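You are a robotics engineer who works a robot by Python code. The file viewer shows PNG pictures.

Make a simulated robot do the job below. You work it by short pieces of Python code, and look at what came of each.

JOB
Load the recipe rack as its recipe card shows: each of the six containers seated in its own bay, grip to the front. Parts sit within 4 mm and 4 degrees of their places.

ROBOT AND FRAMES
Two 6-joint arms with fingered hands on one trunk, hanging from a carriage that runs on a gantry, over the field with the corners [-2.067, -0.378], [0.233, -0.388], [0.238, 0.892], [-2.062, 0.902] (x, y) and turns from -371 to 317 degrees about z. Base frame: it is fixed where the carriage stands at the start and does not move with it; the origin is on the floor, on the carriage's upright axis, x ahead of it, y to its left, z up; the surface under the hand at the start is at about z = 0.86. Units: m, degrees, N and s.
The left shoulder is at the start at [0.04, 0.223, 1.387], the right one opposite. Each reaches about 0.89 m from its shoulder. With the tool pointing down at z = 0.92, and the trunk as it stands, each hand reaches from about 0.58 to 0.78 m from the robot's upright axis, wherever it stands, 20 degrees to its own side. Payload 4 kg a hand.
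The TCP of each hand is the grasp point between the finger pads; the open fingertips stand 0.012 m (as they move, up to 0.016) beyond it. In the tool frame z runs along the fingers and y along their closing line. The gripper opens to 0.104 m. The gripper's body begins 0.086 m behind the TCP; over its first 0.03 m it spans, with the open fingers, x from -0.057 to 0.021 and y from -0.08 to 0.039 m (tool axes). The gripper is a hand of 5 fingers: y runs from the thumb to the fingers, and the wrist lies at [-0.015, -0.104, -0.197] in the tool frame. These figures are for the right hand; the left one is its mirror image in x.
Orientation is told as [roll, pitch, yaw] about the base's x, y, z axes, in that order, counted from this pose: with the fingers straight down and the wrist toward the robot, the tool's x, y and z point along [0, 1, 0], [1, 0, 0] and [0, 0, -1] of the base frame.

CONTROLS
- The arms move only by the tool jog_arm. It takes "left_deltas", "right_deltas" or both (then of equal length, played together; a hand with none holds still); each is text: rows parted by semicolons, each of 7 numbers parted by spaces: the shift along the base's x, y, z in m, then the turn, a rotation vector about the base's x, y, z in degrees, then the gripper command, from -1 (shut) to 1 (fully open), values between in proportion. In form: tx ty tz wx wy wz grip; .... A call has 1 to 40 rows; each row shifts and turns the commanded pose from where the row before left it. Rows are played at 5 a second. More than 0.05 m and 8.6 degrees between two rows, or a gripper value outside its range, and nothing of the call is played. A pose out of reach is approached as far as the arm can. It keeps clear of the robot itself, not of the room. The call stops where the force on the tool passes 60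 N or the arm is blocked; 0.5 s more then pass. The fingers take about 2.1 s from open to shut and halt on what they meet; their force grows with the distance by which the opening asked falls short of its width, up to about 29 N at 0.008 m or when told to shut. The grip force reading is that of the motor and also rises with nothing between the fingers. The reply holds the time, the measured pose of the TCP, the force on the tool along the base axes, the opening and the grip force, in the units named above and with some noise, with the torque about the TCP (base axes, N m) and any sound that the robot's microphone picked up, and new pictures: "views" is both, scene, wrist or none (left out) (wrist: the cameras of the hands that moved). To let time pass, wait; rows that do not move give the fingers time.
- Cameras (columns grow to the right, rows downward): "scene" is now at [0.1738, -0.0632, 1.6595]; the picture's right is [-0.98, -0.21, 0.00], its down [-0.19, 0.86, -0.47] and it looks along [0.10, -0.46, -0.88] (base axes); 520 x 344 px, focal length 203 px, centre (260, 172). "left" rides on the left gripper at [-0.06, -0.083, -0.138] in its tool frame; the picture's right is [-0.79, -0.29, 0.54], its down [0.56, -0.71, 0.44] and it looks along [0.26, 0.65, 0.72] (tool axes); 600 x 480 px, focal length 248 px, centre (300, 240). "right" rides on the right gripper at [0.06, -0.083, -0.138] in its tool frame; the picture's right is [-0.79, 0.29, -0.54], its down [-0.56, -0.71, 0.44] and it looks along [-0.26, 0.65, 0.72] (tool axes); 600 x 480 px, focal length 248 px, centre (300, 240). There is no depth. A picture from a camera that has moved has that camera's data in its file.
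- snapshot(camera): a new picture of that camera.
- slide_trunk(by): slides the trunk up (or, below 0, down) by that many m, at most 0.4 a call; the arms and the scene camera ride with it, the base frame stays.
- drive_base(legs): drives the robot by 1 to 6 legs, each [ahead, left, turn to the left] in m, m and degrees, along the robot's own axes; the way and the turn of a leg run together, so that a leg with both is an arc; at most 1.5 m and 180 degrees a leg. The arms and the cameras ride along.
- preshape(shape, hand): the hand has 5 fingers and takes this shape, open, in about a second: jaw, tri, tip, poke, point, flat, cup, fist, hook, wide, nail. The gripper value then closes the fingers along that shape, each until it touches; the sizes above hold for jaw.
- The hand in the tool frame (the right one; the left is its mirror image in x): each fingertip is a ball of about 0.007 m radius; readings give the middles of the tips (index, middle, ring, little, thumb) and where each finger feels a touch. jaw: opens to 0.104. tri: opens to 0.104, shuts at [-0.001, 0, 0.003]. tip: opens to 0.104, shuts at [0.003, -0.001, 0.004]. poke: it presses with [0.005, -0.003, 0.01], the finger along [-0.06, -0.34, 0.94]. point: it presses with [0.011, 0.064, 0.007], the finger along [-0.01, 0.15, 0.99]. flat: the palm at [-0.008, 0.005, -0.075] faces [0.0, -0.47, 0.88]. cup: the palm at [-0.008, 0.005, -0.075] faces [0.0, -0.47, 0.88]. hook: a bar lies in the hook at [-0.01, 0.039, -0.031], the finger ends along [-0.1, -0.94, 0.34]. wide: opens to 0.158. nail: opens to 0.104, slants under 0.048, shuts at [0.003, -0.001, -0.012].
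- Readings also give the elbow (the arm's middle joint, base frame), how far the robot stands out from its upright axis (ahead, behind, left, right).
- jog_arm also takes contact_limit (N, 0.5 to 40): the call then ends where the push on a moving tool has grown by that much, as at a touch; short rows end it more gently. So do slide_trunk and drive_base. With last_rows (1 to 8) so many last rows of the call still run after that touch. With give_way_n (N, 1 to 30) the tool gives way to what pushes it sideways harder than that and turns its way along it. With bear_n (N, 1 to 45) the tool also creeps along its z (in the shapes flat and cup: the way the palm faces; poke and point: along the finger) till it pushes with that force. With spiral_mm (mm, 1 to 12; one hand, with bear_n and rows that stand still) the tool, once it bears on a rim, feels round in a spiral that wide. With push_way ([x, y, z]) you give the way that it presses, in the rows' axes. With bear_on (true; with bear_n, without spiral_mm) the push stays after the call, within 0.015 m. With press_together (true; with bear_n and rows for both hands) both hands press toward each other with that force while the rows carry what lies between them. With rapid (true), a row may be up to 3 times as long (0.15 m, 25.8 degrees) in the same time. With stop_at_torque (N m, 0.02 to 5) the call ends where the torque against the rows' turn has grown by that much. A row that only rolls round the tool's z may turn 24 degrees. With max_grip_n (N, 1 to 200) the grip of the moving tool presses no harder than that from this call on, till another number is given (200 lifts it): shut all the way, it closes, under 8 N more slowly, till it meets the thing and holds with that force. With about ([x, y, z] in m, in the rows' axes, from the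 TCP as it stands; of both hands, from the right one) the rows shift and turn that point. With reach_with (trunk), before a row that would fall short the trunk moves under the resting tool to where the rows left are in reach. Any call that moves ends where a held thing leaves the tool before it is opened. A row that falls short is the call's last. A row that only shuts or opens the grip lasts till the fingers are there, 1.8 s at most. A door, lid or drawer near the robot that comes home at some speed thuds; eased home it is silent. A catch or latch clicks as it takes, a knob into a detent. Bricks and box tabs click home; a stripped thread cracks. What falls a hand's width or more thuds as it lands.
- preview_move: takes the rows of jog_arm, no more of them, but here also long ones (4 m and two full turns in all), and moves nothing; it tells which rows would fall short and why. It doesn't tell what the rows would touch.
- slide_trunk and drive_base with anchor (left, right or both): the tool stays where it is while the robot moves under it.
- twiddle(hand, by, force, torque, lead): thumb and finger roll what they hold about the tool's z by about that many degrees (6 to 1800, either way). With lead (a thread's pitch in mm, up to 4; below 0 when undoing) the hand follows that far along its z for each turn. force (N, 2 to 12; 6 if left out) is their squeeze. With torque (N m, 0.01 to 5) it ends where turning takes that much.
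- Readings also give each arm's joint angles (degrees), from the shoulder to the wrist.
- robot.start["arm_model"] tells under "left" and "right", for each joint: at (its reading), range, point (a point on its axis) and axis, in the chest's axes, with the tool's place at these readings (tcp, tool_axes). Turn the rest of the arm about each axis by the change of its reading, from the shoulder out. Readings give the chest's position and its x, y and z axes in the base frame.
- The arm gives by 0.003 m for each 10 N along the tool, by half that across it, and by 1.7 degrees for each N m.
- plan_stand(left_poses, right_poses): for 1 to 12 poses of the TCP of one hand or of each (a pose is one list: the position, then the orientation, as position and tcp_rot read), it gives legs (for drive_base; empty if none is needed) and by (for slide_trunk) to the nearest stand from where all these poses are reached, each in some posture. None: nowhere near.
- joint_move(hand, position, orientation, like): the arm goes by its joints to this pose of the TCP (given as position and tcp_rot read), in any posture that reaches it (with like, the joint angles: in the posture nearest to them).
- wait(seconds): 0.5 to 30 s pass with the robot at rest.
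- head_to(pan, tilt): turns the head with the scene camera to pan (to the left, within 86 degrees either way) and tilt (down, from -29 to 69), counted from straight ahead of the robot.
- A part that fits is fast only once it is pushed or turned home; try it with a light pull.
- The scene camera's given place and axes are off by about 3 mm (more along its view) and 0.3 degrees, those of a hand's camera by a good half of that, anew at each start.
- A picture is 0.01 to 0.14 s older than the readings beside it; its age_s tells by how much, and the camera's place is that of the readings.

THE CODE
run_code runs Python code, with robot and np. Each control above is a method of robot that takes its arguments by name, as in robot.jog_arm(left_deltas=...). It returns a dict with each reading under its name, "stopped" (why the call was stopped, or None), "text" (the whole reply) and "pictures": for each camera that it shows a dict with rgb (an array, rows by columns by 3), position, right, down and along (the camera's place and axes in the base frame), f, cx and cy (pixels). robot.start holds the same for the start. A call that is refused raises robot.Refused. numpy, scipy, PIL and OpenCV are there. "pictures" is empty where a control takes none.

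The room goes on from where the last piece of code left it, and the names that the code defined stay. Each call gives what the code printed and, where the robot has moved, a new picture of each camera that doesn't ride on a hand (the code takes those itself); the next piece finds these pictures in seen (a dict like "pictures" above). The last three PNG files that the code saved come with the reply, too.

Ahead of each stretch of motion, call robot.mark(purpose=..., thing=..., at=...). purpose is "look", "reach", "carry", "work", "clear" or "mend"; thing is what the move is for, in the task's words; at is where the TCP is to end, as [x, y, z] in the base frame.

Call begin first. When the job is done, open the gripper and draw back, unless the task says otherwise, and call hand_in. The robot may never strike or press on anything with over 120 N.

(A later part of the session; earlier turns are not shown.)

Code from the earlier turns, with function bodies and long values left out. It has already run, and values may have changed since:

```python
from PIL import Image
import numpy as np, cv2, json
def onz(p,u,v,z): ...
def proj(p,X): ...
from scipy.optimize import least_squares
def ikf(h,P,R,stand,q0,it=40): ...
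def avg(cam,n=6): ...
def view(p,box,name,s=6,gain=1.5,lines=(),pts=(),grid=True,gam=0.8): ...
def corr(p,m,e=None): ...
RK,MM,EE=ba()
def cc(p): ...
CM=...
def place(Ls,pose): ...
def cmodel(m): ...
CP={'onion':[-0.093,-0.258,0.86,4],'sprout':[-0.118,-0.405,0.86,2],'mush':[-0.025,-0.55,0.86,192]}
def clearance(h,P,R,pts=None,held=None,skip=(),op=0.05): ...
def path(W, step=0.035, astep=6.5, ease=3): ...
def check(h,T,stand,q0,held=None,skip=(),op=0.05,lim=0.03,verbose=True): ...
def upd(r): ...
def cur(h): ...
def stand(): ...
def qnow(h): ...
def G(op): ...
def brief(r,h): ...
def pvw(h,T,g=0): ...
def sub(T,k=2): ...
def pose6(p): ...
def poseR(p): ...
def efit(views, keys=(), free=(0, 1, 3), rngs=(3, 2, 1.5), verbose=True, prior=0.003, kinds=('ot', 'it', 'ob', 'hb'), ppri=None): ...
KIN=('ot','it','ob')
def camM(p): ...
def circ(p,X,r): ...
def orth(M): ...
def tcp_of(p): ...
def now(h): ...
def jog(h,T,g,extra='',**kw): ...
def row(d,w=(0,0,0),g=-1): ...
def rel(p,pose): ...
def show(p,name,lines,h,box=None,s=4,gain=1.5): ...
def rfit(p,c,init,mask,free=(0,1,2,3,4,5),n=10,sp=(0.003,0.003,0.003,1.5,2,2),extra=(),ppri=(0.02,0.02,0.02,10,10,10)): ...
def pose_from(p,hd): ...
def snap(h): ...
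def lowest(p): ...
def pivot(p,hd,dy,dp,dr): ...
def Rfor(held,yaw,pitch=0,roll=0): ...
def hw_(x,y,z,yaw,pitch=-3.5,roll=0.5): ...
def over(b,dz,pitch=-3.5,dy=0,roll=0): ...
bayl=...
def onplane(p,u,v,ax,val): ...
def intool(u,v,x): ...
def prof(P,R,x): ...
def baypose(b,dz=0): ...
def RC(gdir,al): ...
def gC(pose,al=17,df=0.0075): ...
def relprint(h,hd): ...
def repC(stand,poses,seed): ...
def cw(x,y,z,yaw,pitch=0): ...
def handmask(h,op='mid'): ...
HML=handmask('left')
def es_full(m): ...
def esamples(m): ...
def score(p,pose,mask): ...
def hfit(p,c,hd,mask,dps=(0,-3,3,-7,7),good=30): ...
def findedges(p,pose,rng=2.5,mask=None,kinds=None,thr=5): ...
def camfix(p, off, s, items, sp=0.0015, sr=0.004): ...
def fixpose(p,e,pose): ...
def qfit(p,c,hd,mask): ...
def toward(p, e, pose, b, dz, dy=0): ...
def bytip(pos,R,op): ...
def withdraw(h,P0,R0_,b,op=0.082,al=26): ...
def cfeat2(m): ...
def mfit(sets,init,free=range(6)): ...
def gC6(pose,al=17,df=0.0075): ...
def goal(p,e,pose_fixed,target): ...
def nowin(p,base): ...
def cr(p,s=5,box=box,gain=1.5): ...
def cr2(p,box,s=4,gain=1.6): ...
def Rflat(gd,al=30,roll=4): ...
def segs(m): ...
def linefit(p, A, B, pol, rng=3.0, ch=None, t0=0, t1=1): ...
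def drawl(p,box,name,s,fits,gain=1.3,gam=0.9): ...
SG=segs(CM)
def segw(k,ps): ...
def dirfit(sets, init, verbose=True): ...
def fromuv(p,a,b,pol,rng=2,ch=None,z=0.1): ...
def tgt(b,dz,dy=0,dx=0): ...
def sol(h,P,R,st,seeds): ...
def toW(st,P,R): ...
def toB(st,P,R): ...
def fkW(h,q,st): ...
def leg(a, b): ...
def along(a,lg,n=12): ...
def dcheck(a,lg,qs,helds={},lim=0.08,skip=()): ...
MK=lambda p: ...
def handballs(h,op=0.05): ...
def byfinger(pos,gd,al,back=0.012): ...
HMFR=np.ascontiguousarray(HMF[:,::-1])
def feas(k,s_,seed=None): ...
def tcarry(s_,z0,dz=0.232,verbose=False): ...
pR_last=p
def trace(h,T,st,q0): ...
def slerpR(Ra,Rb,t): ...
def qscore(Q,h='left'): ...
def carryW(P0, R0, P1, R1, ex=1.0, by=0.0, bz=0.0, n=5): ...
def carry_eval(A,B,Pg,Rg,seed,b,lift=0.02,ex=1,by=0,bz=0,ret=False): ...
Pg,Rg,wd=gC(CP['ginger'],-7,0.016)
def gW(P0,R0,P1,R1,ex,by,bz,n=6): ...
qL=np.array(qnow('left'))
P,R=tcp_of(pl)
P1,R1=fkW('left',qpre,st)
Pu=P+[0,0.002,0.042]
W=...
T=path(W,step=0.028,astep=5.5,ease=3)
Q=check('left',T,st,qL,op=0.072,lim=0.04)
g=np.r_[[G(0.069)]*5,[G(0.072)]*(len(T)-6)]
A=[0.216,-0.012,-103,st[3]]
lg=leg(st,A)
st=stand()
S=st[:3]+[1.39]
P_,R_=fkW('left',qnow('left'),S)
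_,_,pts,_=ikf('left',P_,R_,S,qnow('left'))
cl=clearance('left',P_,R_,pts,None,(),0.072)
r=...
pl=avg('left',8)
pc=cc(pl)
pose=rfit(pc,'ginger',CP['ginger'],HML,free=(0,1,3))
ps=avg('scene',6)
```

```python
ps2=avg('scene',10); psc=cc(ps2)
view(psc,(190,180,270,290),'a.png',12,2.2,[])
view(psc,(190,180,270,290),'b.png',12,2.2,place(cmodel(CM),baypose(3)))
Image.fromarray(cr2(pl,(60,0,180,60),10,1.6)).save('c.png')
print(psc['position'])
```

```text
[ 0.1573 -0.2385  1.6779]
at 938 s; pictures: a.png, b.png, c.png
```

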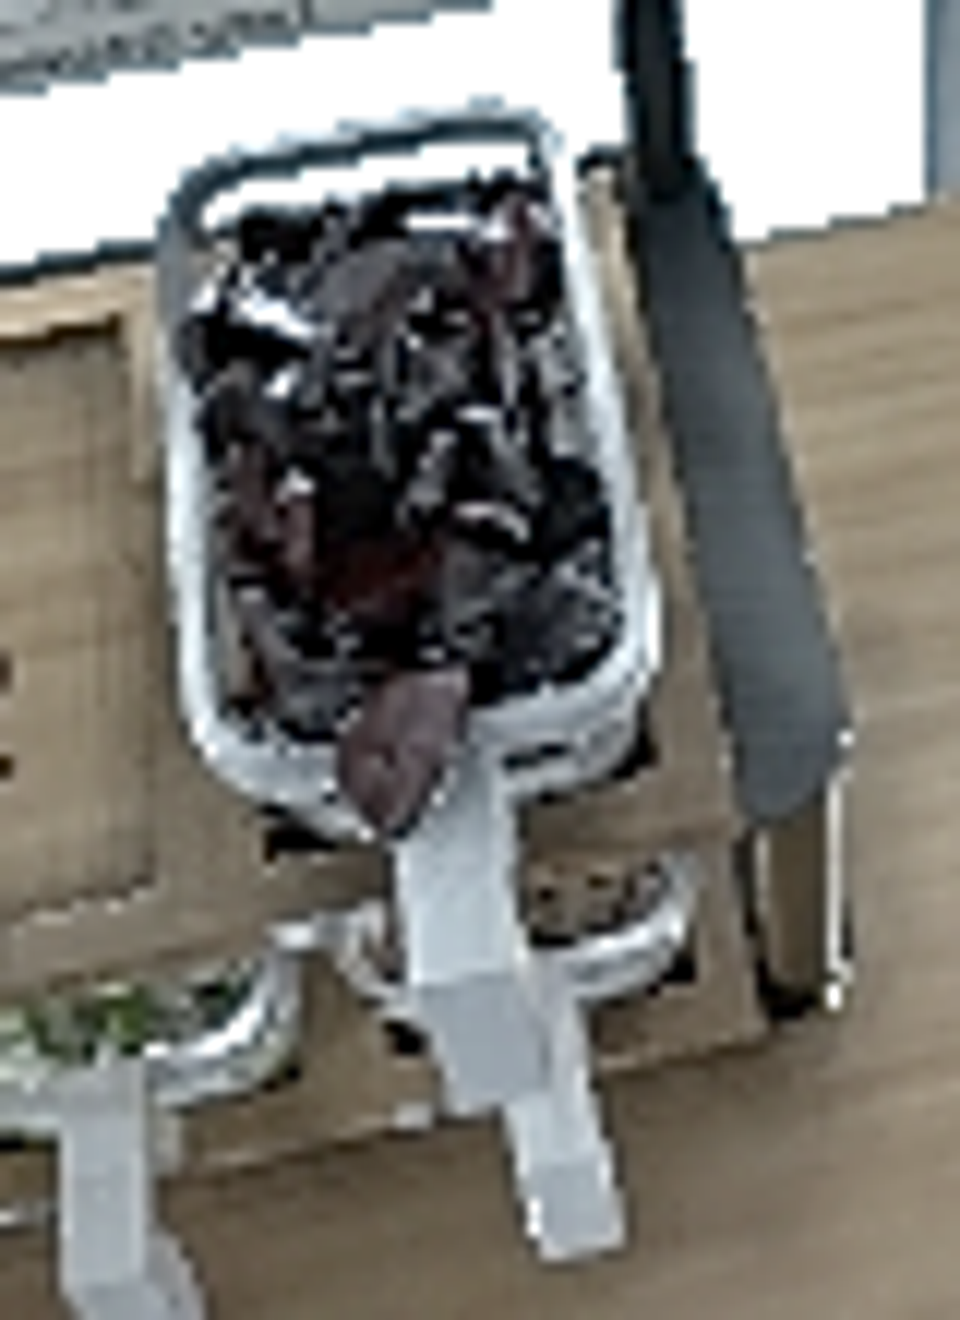

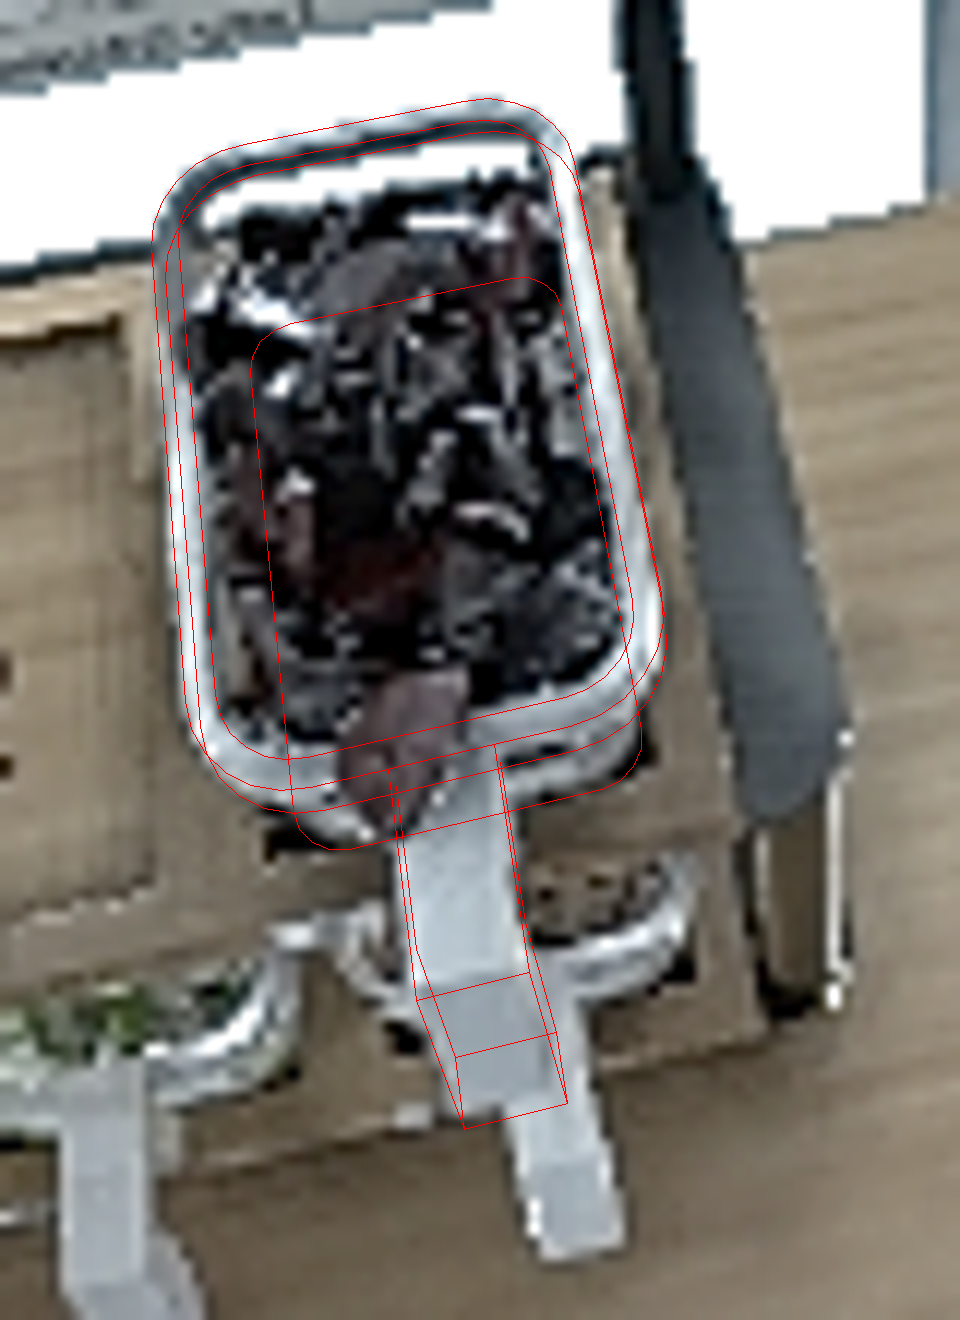

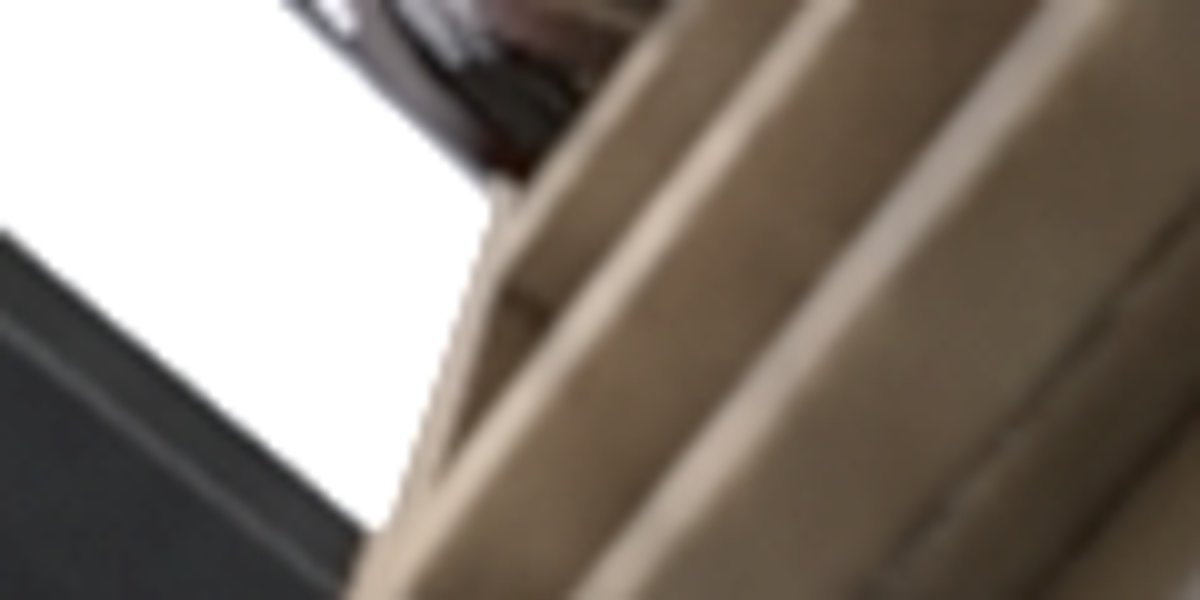

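```python
ps3=avg('scene',10)
im=np.concatenate([cr2(q_,(208,228,240,256),15,2.2) for q_ in (ps,ps2,ps3)],1); Image.fromarray(im).save('a.png')
d=np.abs(ps3['rgb'].astype(float)-ps['rgb'].astype(float)).mean(2); print(d[228:256,208:240].max(),d[228:256,208:240].mean(),d[100:130,300:330].mean())
for uv in [(223.5,242.5),(222,249.5),(228.5,236)]: print(onz(cc(ps3),*uv,1.166))
```

```text
4.0 0.33482142857142855 0.32740740740740737
[ 0.2063 -0.4271  1.166 ]
[ 0.2121 -0.4108  1.166 ]
[ 0.1917 -0.4407  1.166 ]
at 947 s; pictures: a.png
```

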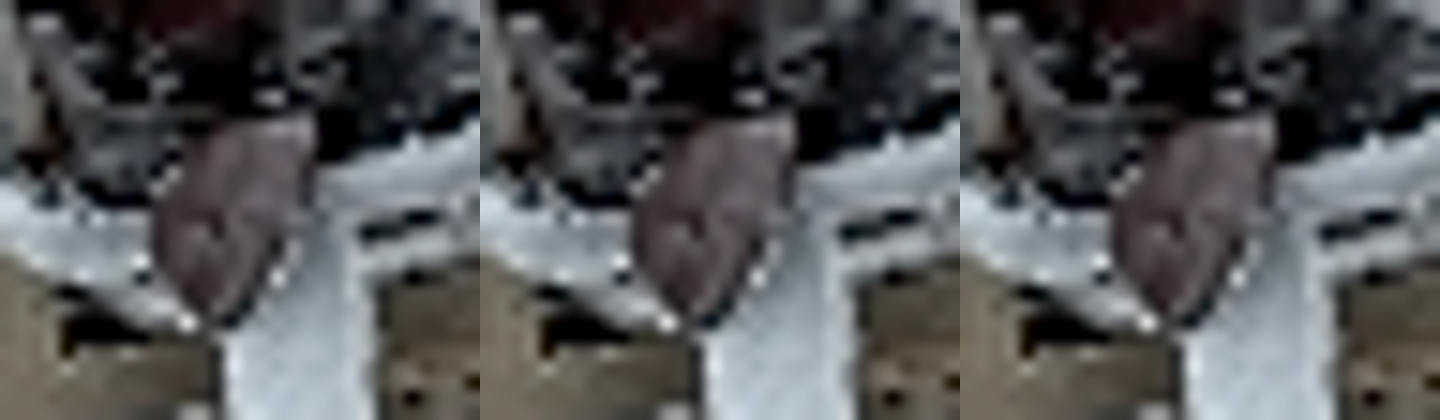

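```python
pG=pl; poseG=pose; pc=cc(pl)
Ls=[]
for b in (4,5,6): Ls+=place(cmodel(CM),baypose(b))
view(pc,(170,0,370,200),'a.png',7,1.6,Ls+bayl((4,)))
view(pc,(170,0,370,200),'b.png',7,1.6,[])
for c,b in (('sprout',4),('onion',5),('mush',6)):
    res=rfit(pc,c,baypose(b,0.001),HML,n=8,sp=(0.002,0.002,0.002,1,1,1))
    print(c,'off mm',((np.array(res[:3])-baypose(b)[:3])*1000).round(1),np.round(res[3:],1))
poseE=rfit(pc,'empty',CP['empty'],HML,free=(0,1,3))
```

```text
fit sprout [ 0.4352 -0.5085  0.9033 89.9563  2.667   2.8192] score 46
sprout off mm [ 3.5 -1.6  5.8] [90.   2.7  2.8]
  fit onion [ 0.3407 -0.5126  0.9072 94.7177  1.937  -1.3483] score 40
onion off mm [25.6 -6.   9.6] [94.7  1.9 -1.3]
  fit mush [ 0.1834 -0.5147  0.8925 89.5522 -0.2665  4.557 ] score 53
mush off mm [-15.1  -8.4  -5.1] [89.6 -0.3  4.6]
  fit empty [ 0.648  -0.6404  0.86   -0.4671  0.      0.    ] score 23
at 947 s; pictures: a.png, b.png
```

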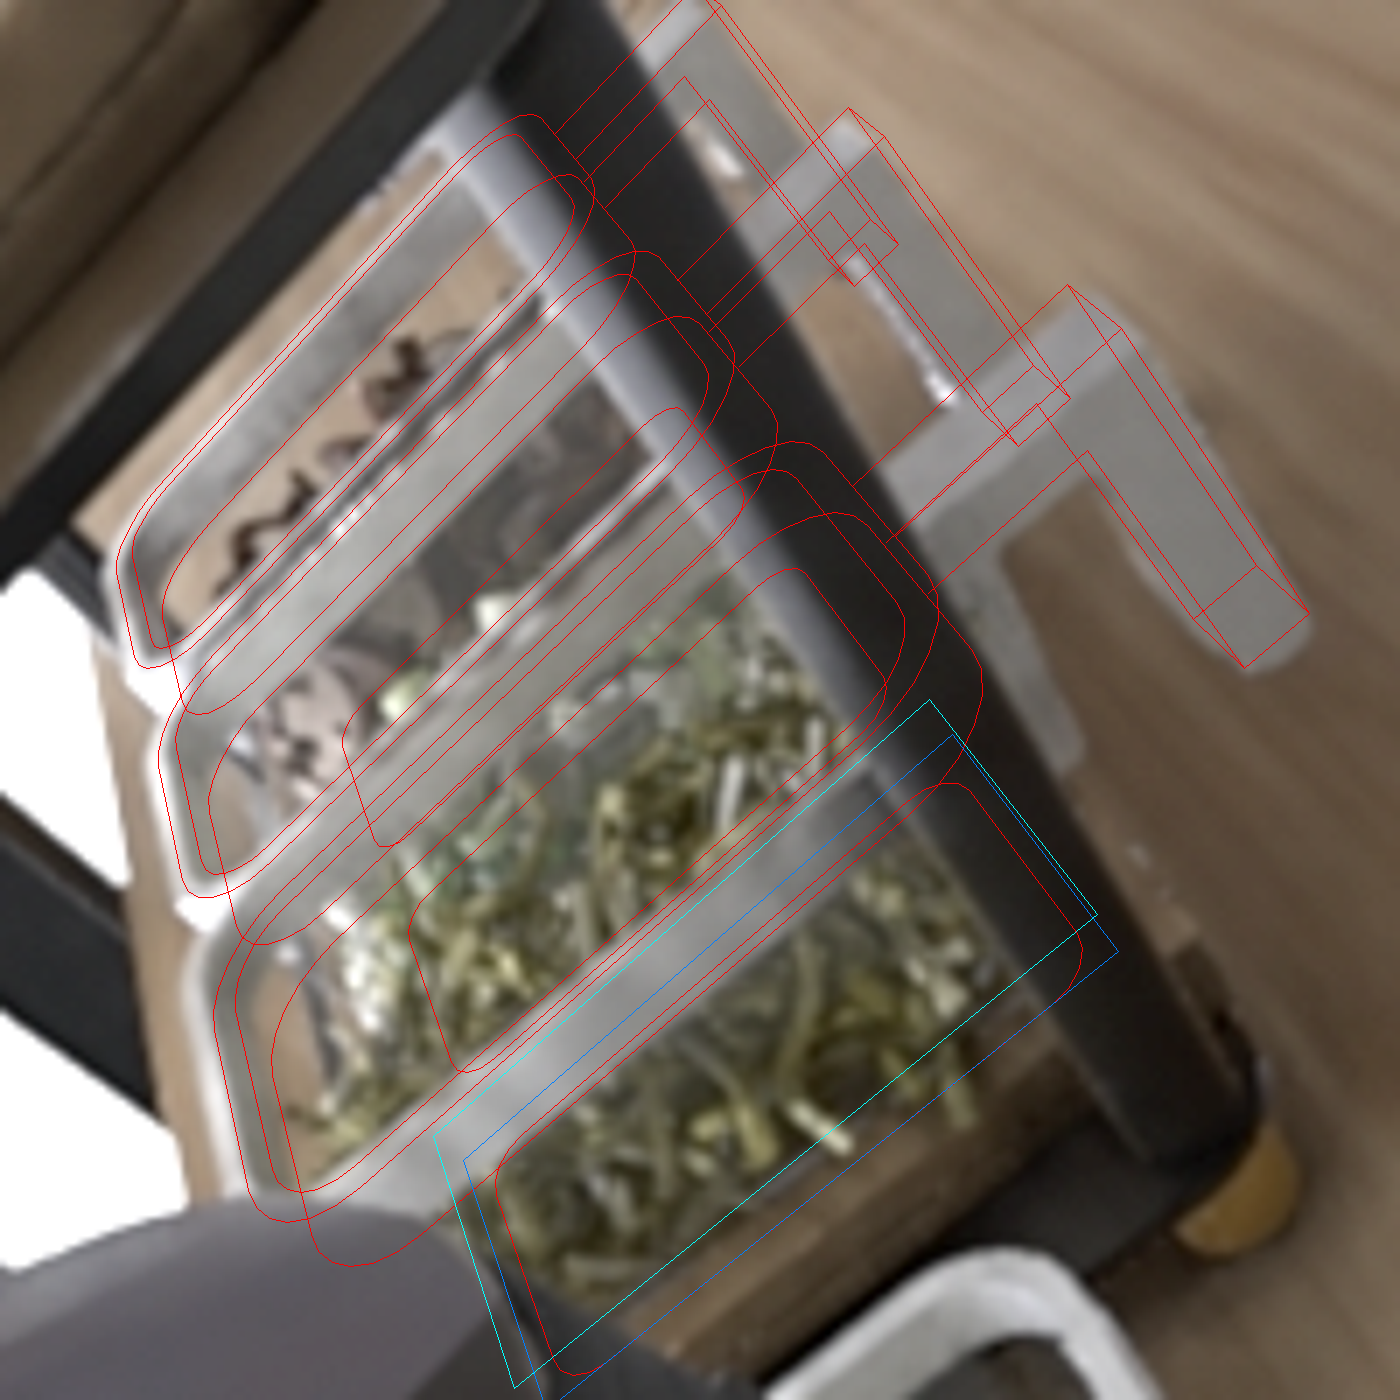

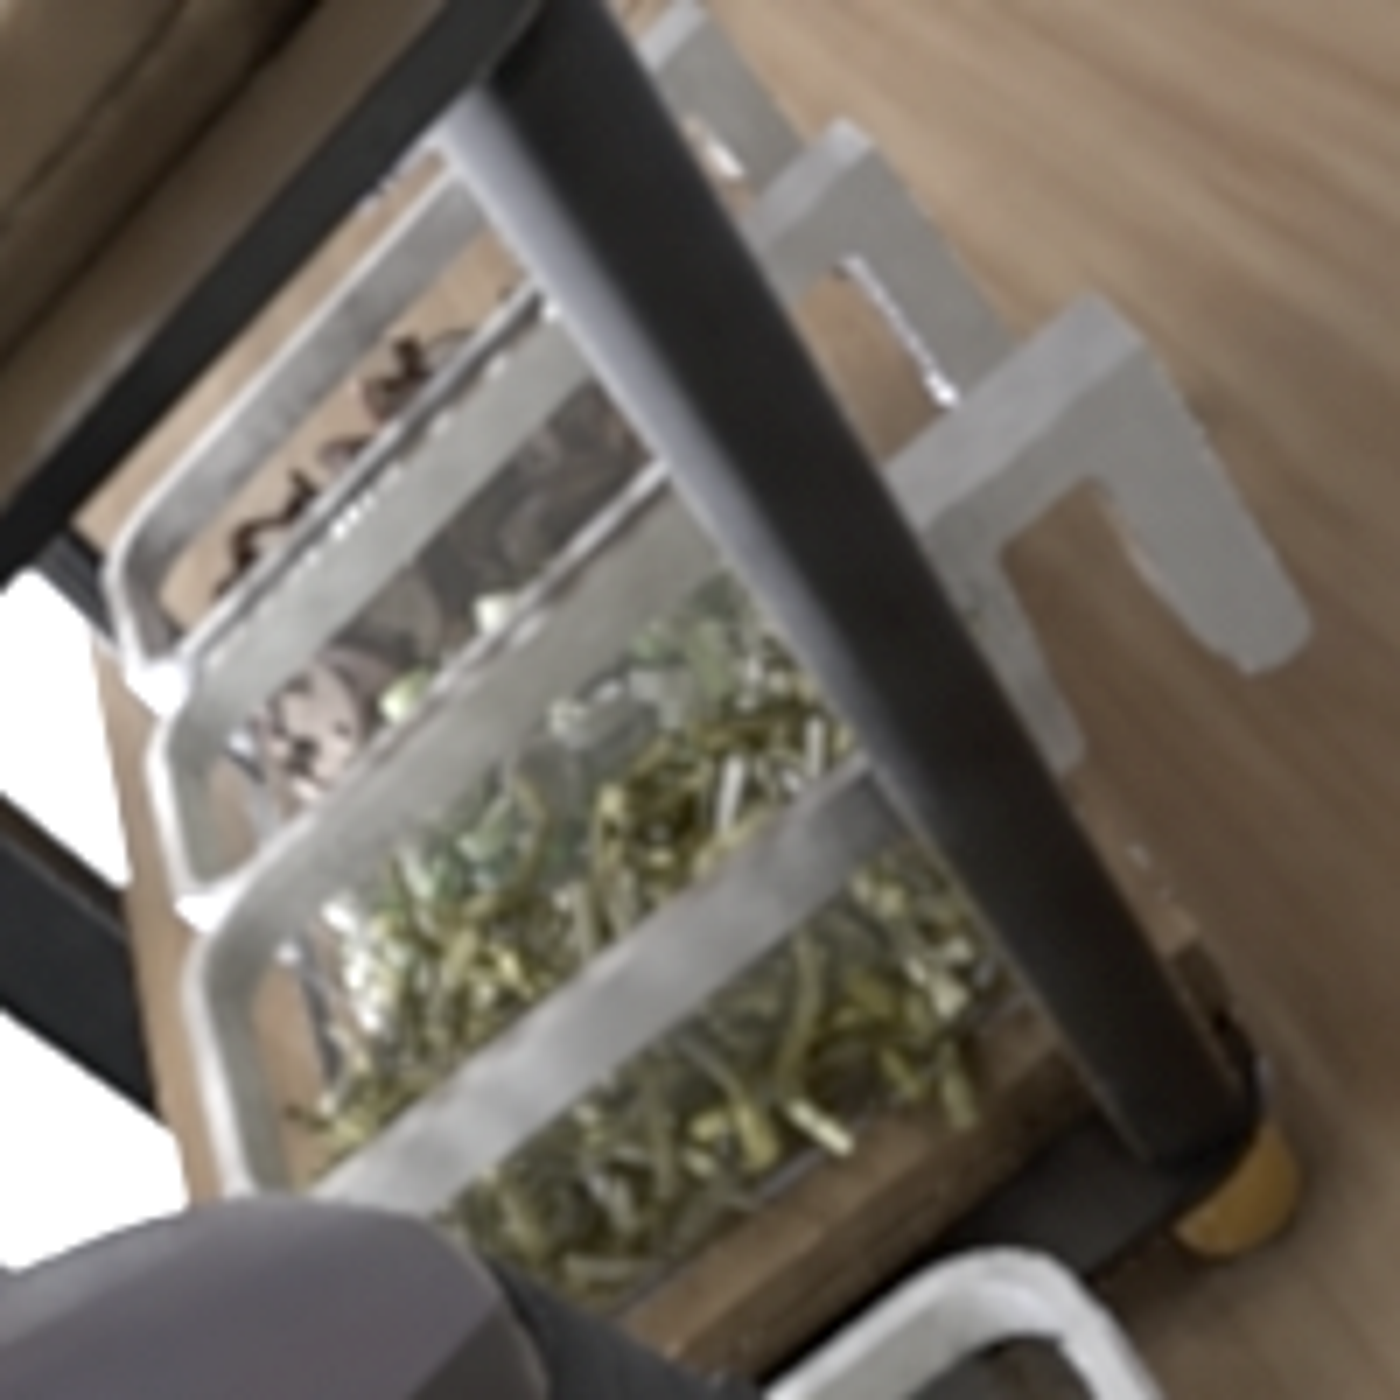

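```python
print({k:np.round(v,4).tolist() for k,v in SG.items()})
view(pc,(170,60,300,200),'a.png',11,1.6,[]); view(pc,(250,0,370,130),'b.png',11,1.6,[])
def segW(k,ps): return np.array(SG[k])@poseR(ps).T+np.array(ps[:3])
ps0=[0.4317,-0.5062,0.9005,88.8,2.0,0]
for c,ps_ in (('s',ps0),('o',pose6(baypose(5))),('m',pose6(baypose(6)))):
    for k in ('it-','ob-','ib+','ot+','otF','ibF','bar+','out+','bar-'):
        print(c,k,((proj(pc,segW(k,ps_))-[170,0])*7).round().tolist())
```

```text
{'otF': [[-0.0812, -0.0255, 0.0743], [-0.0812, 0.0255, 0.0743]], 'otN': [[0.0812, -0.0255, 0.0743], [0.0812, 0.0255, 0.0743]], 'ot+': [[-0.055, 0.0517, 0.0743], [0.055, 0.0517, 0.0743]], 'ot-': [[-0.055, -0.0517, 0.0743], [0.055, -0.0517, 0.0743]], 'obF': [[-0.0812, -0.0255, 0.0591], [-0.0812, 0.0255, 0.0591]], 'obN': [[0.0812, -0.0255, 0.0591], [0.0812, 0.0255, 0.0591]], 'ob+': [[-0.055, 0.0517, 0.0591], [0.055, 0.0517, 0.0591]], 'ob-': [[-0.055, -0.0517, 0.0591], [0.055, -0.0517, 0.0591]], 'itF': [[-0.0748, -0.0255, 0.0743], [-0.0748, 0.0255, 0.0743]], 'itN': [[0.0748, -0.0255, 0.0743], [0.0748, 0.0255, 0.0743]], 'it+': [[-0.055, 0.0453, 0.0743], [0.055, 0.0453, 0.0743]], 'it-': [[-0.055, -0.0453, 0.0743], [0.055, -0.0453, 0.0743]], 'ibF': [[-0.0748, -0.0255, 0.0591], [-0.0748, 0.0255, 0.0591]], 'ibN': [[0.0748, -0.0255, 0.0591], [0.0748, 0.0255, 0.0591]], 'ib+': [[-0.055, 0.0453, 0.0591], [0.055, 0.0453, 0.0591]], 'ib-': [[-0.055, -0.0453, 0.0591], [0.055, -0.0453, 0.0591]], 'out+': [[0.1297, 0.0113, 0.0645], [0.1379, 0.0113, 0.0155]], 'pin+': [[0.116, 0.0113, 0.0579], [0.1204, 0.0113, 0.0318]], 'bar+': [[0.0852, 0.0113, 0.0743], [0.122, 0.0113, 0.0743]], 'out-': [[0.1297, -0.0113, 0.0645], [0.1379, -0.0113, 0.0155]], 'pin-': [[0.116, -0.0113, 0.0579], [0.1204, -0.0113, 0.0318]], 'bar-':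 [[0.0852, -0.0113, 0.0743], [0.122, -0.0113, 0.0743]], 'bot+': [[-0.055, 0.042, 0.002], [0.055, 0.042, 0.002]]}
s it- [[351.0, 1131.0], [849.0, 724.0]]
s ob- [[417.0, 1203.0], [906.0, 815.0]]
s ib+ [[340.0, 922.0], [747.0, 571.0]]
s ot+ [[282.0, 854.0], [695.0, 488.0]]
s otF [[233.0, 1152.0], [205.0, 1002.0]]
s ibF [[318.0, 1180.0], [284.0, 1032.0]]
s bar+ [[889.0, 459.0], [1064.0, 309.0]]
s out+ [[1124.0, 333.0], [1255.0, 550.0]]
s bar- [[932.0, 511.0], [1116.0, 355.0]]
o it- [[273.0, 841.0], [654.0, 469.0]]
o ob- [[332.0, 904.0], [708.0, 547.0]]
o ib+ [[272.0, 708.0], [595.0, 383.0]]
o ot+ [[220.0, 648.0], [545.0, 312.0]]
o otF [[182.0, 876.0], [159.0, 771.0]]
o ibF [[255.0, 904.0], [228.0, 799.0]]
o bar+ [[692.0, 266.0], [826.0, 130.0]]
o out+ [[879.0, 151.0], [1017.0, 342.0]]
o bar- [[721.0, 300.0], [861.0, 160.0]]
m it- [[211.0, 615.0], [527.0, 285.0]]
m ob- [[262.0, 674.0], [575.0, 355.0]]
m ib+ [[217.0, 527.0], [493.0, 235.0]]
m ot+ [[171.0, 472.0], [448.0, 171.0]]
m otF [[134.0, 654.0], [117.0, 576.0]]
m ibF [[198.0, 683.0], [178.0, 605.0]]
m bar+ [[566.0, 122.0], [677.0, 4.0]]
m out+ [[724.0, 23.0], [855.0, 198.0]]
m bar- [[587.0, 147.0], [702.0, 25.0]]
at 947 s; pictures: a.png, b.png
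```

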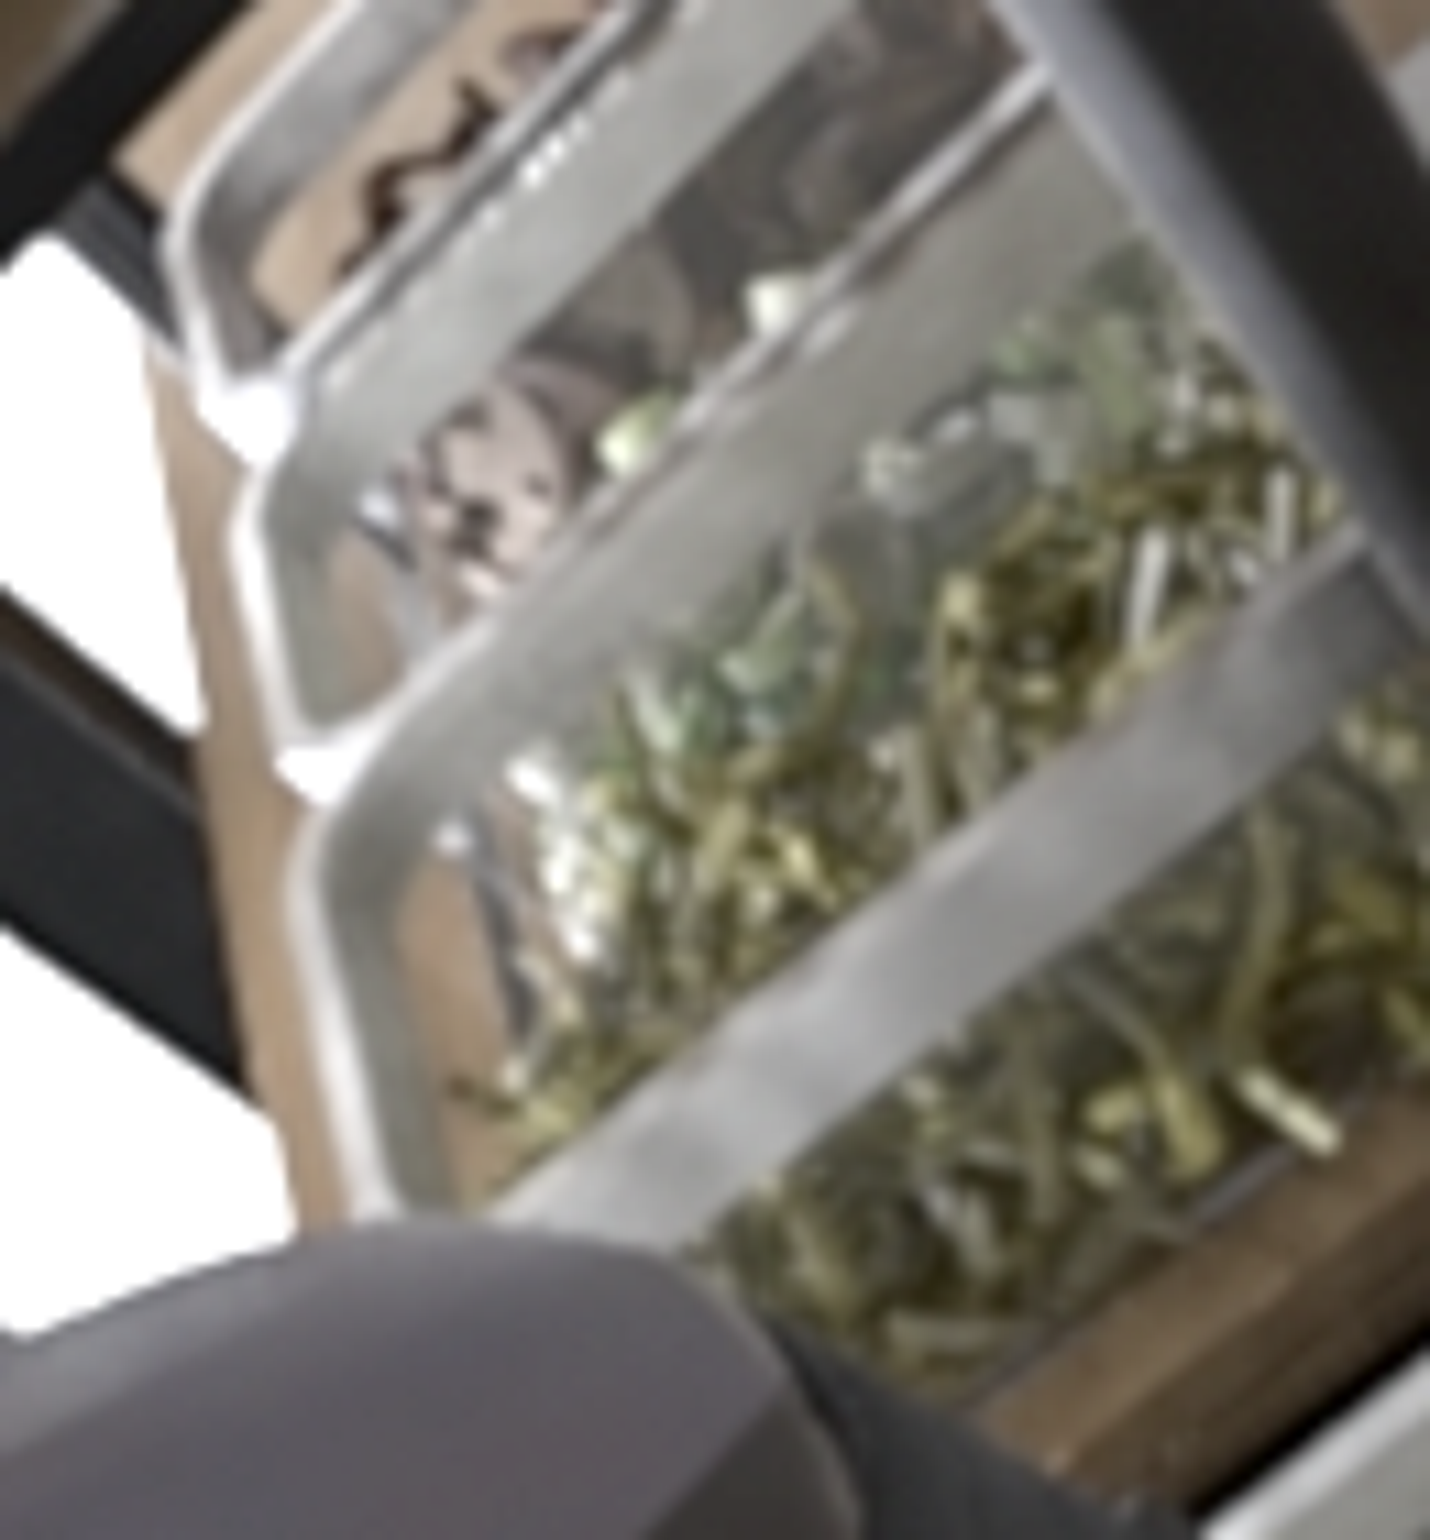

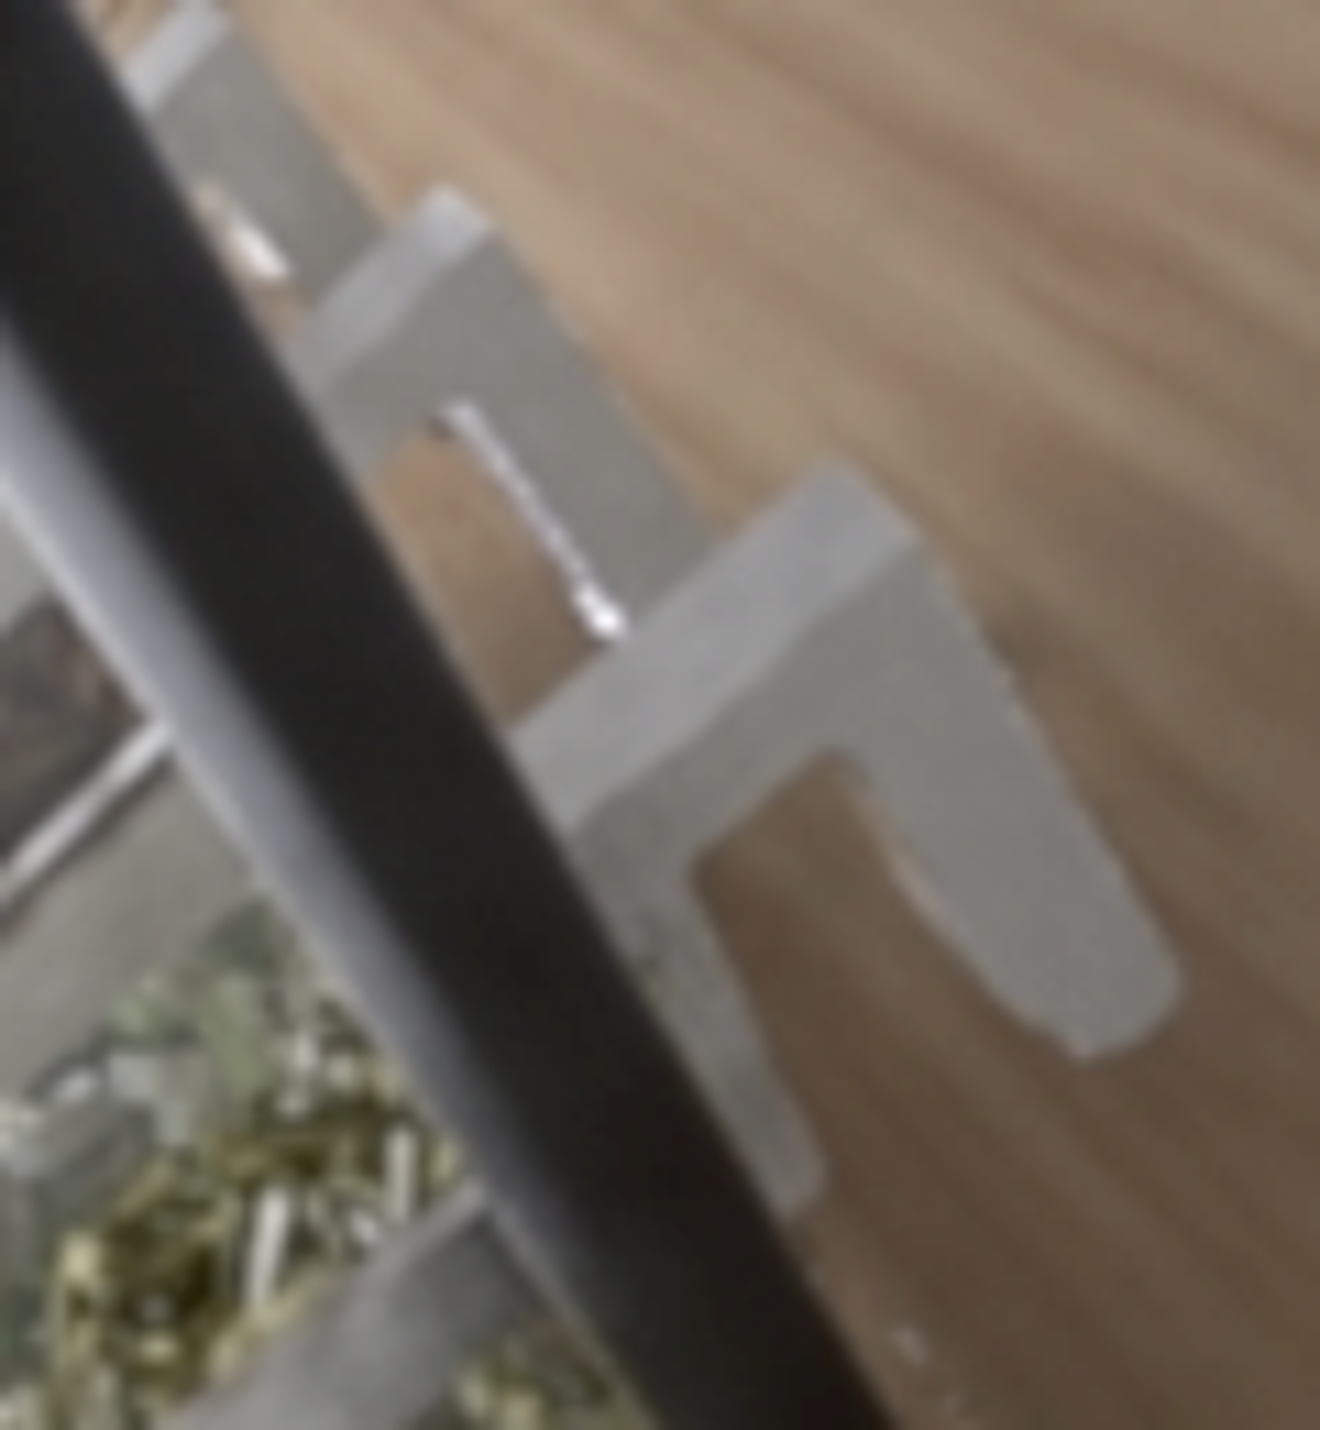

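```python
def A_(pts): return [(170+x/11,60+y/11) for x,y in pts]
def B_(pts): return [(250+x/11,y/11) for x,y in pts]
SGx=dict(SG); e_=CM['L']/2+CM['hl']; SGx['top']=np.array([[e_,-0.0113,CM['H']],[e_,0.0113,CM['H']]])
OBS={'s':{'it-':A_([(505,1210),(700,1035),(930,855),(1130,690),(1340,530)]),'ob-':A_([(680,1250),(880,1078),(1100,905),(1400,665)]),'ib+':A_([(470,800),(900,435),(1130,235)]),'otF':A_([(287,900),(345,1200)]),'ibF':A_([(400,930),(455,1180)]),
 'bar+':B_([(520,728),(815,470)]),'bar-':B_([(580,825),(910,548)]),'out-':B_([(950,590),(1160,935)]),'top':B_([(850,462),(915,530)])},
 'o':{'ib+':A_([(400,470),(640,235),(850,10)]),'otF':A_([(230,560),(280,760)]),'ibF':A_([(325,580),(365,700)]),'bar+':B_([(300,335),(425,198)]),'bar-':B_([(330,385),(485,240)]),'out-':B_([(510,250),(705,525)]),'top':B_([(452,183),(492,222)])},
 'm':{'otF':A_([(163,260),(195,390)]),'ot+':A_([(215,150),(345,5)]),'ib+':A_([(290,215),(475,5)]),'bar+':B_([(130,68),(180,8)]),'out-':B_([(245,40),(380,215)])}}
pcR=cc(pR_last); X=esamples(CM)[0]
EdR={'s':findedges(pcR,np.array([0.4338,-0.5073,0.899,88.78,1.42,0.107]),1.5,nowin(pR_last,HMFR),KIN),'o':findedges(pcR,np.array([0.3168,-0.507,0.8967,90.32,-0.27,-0.55]),1.5,nowin(pR_last,HMFR),KIN)}
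print({k:len(v) for k,v in EdR.items()})
def lres(p,seg,uvs):
    a,b=proj(p,seg); t=(b-a)/np.linalg.norm(b-a); return (np.array(uvs)-a)@np.array([-t[1],t[0]])
def poses(x):
    bz=baypose(4)[2]
    return {'s':np.array(pose6(baypose(4)))+x[:6],'o':np.array(pose6(baypose(5)))+[x[6],x[7],0,x[8],0,0],'m':np.array(pose6(baypose(6)))+[x[9],x[10],0,x[11],0,0]}
def f(x):
    ps=poses(x); r=[]; q1=corr(pG,MM['left'],x[12:18]); q2=corr(pR_last,MM['right'],x[18:24])
    for c,D in OBS.items():
        for k,uv in D.items(): r.append(lres(q1,np.array(SGx[k])@poseR(ps[c]).T+ps[c][:3],uv)/0.6)
    for c,E in EdR.items():
        uv=proj(q2,X[[k[0] for k in E]]@poseR(ps[c]).T+ps[c][:3]); r.append(((uv-np.array([k[1] for k in E]))*np.array([k[2] for k in E])).sum(1)/0.7)
    r+=[x[6:12]/np.array([0.001,0.0015,0.6]*2),x[12:15]/0.003,x[15:18]/0.005,x[18:21]/0.003,x[21:24]/0.005]
    return np.concatenate(r)
so=least_squares(f,np.zeros(24),x_scale='jac',loss='soft_l1'); sd=np.sqrt(np.diag(np.linalg.inv(so.jac.T@so.jac)))
print('sprout mm',(so.x[:3]*1e3).round(1),'+-',(sd[:3]*1e3).round(1),'deg',so.x[3:6].round(2),'+-',sd[3:6].round(2)); print(so.x[6:12],so.x[12:18],so.x[18:]); print('rms',np.sqrt(np.mean(so.fun**2)),so.fun[:55].round(1))
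psS=poses(so.x)['s']; 
for nm,v in (('bottom',[0,0,0]),('middle',[0,0,0.037]),('rim',[0,0,0.074])): 
    d=(poseR(psS)@v+psS[:3])-(poseR(pose6(baypose(4)))@v+baypose(4)[:3]); print(nm,(d*1e3).round(1),(np.linalg.norm(d)*1e3).round(1))
```

```text
{'s': 43, 'o': 34}
sprout mm [-1.2  1.1  2.6] +- [1.9 1.2 0.7] deg [-1.61  1.76  1.68] +- [0.55 0.3  0.5 ]
[-0.     -0.0001 -0.0958  0.0003 -0.0006 -0.0796] [-0.0049  0.0019 -0.0031  0.0009  0.0019 -0.0019] [ 0.0002  0.0011  0.001  -0.0006  0.0038 -0.0002]
rms 1.0211594717970558 [ 2.9  0.9  1.7  1.4  2.7  0.9 -0.8 -0.8 -1.2 -4.4 -3.8 -4.  -0.4 -0.6 -1.8 -2.3  0.  -0.5 -0.1 -0.   0.3 -0.3  1.   0.3 -0.7 -0.  -1.5  0.6  2.1 -0.6  1.
  1.6  0.5 -0.7  0.3  0.4  0.7  0.8  0.   0.1  1.   1.6  1.1 -0.4 -1.9  0.9  0.2  0.7  0.2 -1.3 -1.  -0.3 -0.3  0.6  0.5]
bottom [-1.2  1.1  2.6] 3.1
middle [-0.1  2.2  2.6] 3.4
rim [1.  3.3 2.6] 4.3
at 947 s; pictures: none, as the robot has not moved
```

```python
CP['ginger']=[poseG[0],poseG[1],0.86,poseG[3]]; CP['empty']=[0.648,-0.6404,0.86,-0.8]
Pg,Rg,wd=gC(CP['ginger'],-7,0.016); Pg=Pg+[-0.002,0,0]; print(Pg)
P,R=tcp_of(pG)
T=path([(P,R),(Pg+[-0.008,0.001,0.048],Rg),(Pg+[0,0,0.034],Rg)],step=0.014,astep=3,ease=2)
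Q=check('left',T,stand(),qnow('left'),op=0.072,lim=0.04)
print([round(float(clearance('left',p_,r_,None,None,(),0.072)[('hand','ginger')]),3) for p_,r_ in T])
r=jog('left',T,G(0.072),contact_limit=5)
pl=avg('left',8); pc=cc(pl)
pose=rfit(pc,'ginger',CP['ginger'],HML,free=(0,1,3))
show(pl,'a.png',place(cmodel(CM),pose)+place(cmodel(CM),baypose(4)),'left',box=(150,20,500,420),s=4)
view(pc,(170,0,370,200),'b.png',7,1.6,[])
```

```text
[ 0.7308 -0.5194  0.9255]
n 6 margin 23 err 0.0001 qmin [  3.  59.   0.  65.  86. -92. -97.] qmax [ 12.  65.   0.  81.  95. -86. -86.] maxstep 4.0 
    {('hand', 'ginger'): (0.01, 6), ('wrist', 'wall'): (0.008, 6), ('fore', 'wall'): (0.01, 6), ('hand', 'empty'): (0.032, 6)}
[0.039, 0.039, 0.036, 0.03, 0.022, 0.014, 0.01]
stopped None | t 954.1 {'position': [0.7294, -0.5189, 0.9576], 'tcp_rot': [0.0, 6.7, -179.6], 'contact_force': [0.1, -0.7, -0.4], 'wrist_torque': [0.03, 0.0, -0.01], 'opening': 0.0723, 'grip_force': 0.1, 'shape': 'jaw', 'fingertips': [[-0.009, 0.0439, 0.0051], [0.0096, 0.0427, 0.0043], [0.0302, 0.0431, -0.0001], [0.0517, 0.0426, -0.0132], [-0.0002, -0.0431, 0.0035]], 'joint angles': [13.1, 58.1, 0.0, 63.8, 85.7, -92.8, -97.6], "joints allow a turn about the tool's z of": [30.0, -50.0]}
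["left joints allow a turn about the tool's z of: [30.0, -50.0]"]
  at [ 0.7296 -0.518   0.9587] [   0.0497    6.7434 -179.5809] off [-0.0011  0.0014 -0.0008] [-0.052   0.2561 -0.3782]
  fit ginger [ 0.6301 -0.5199  0.86    0.7439  0.      0.    ] score 43
at 960 s; pictures: scene, a.png, b.png
```

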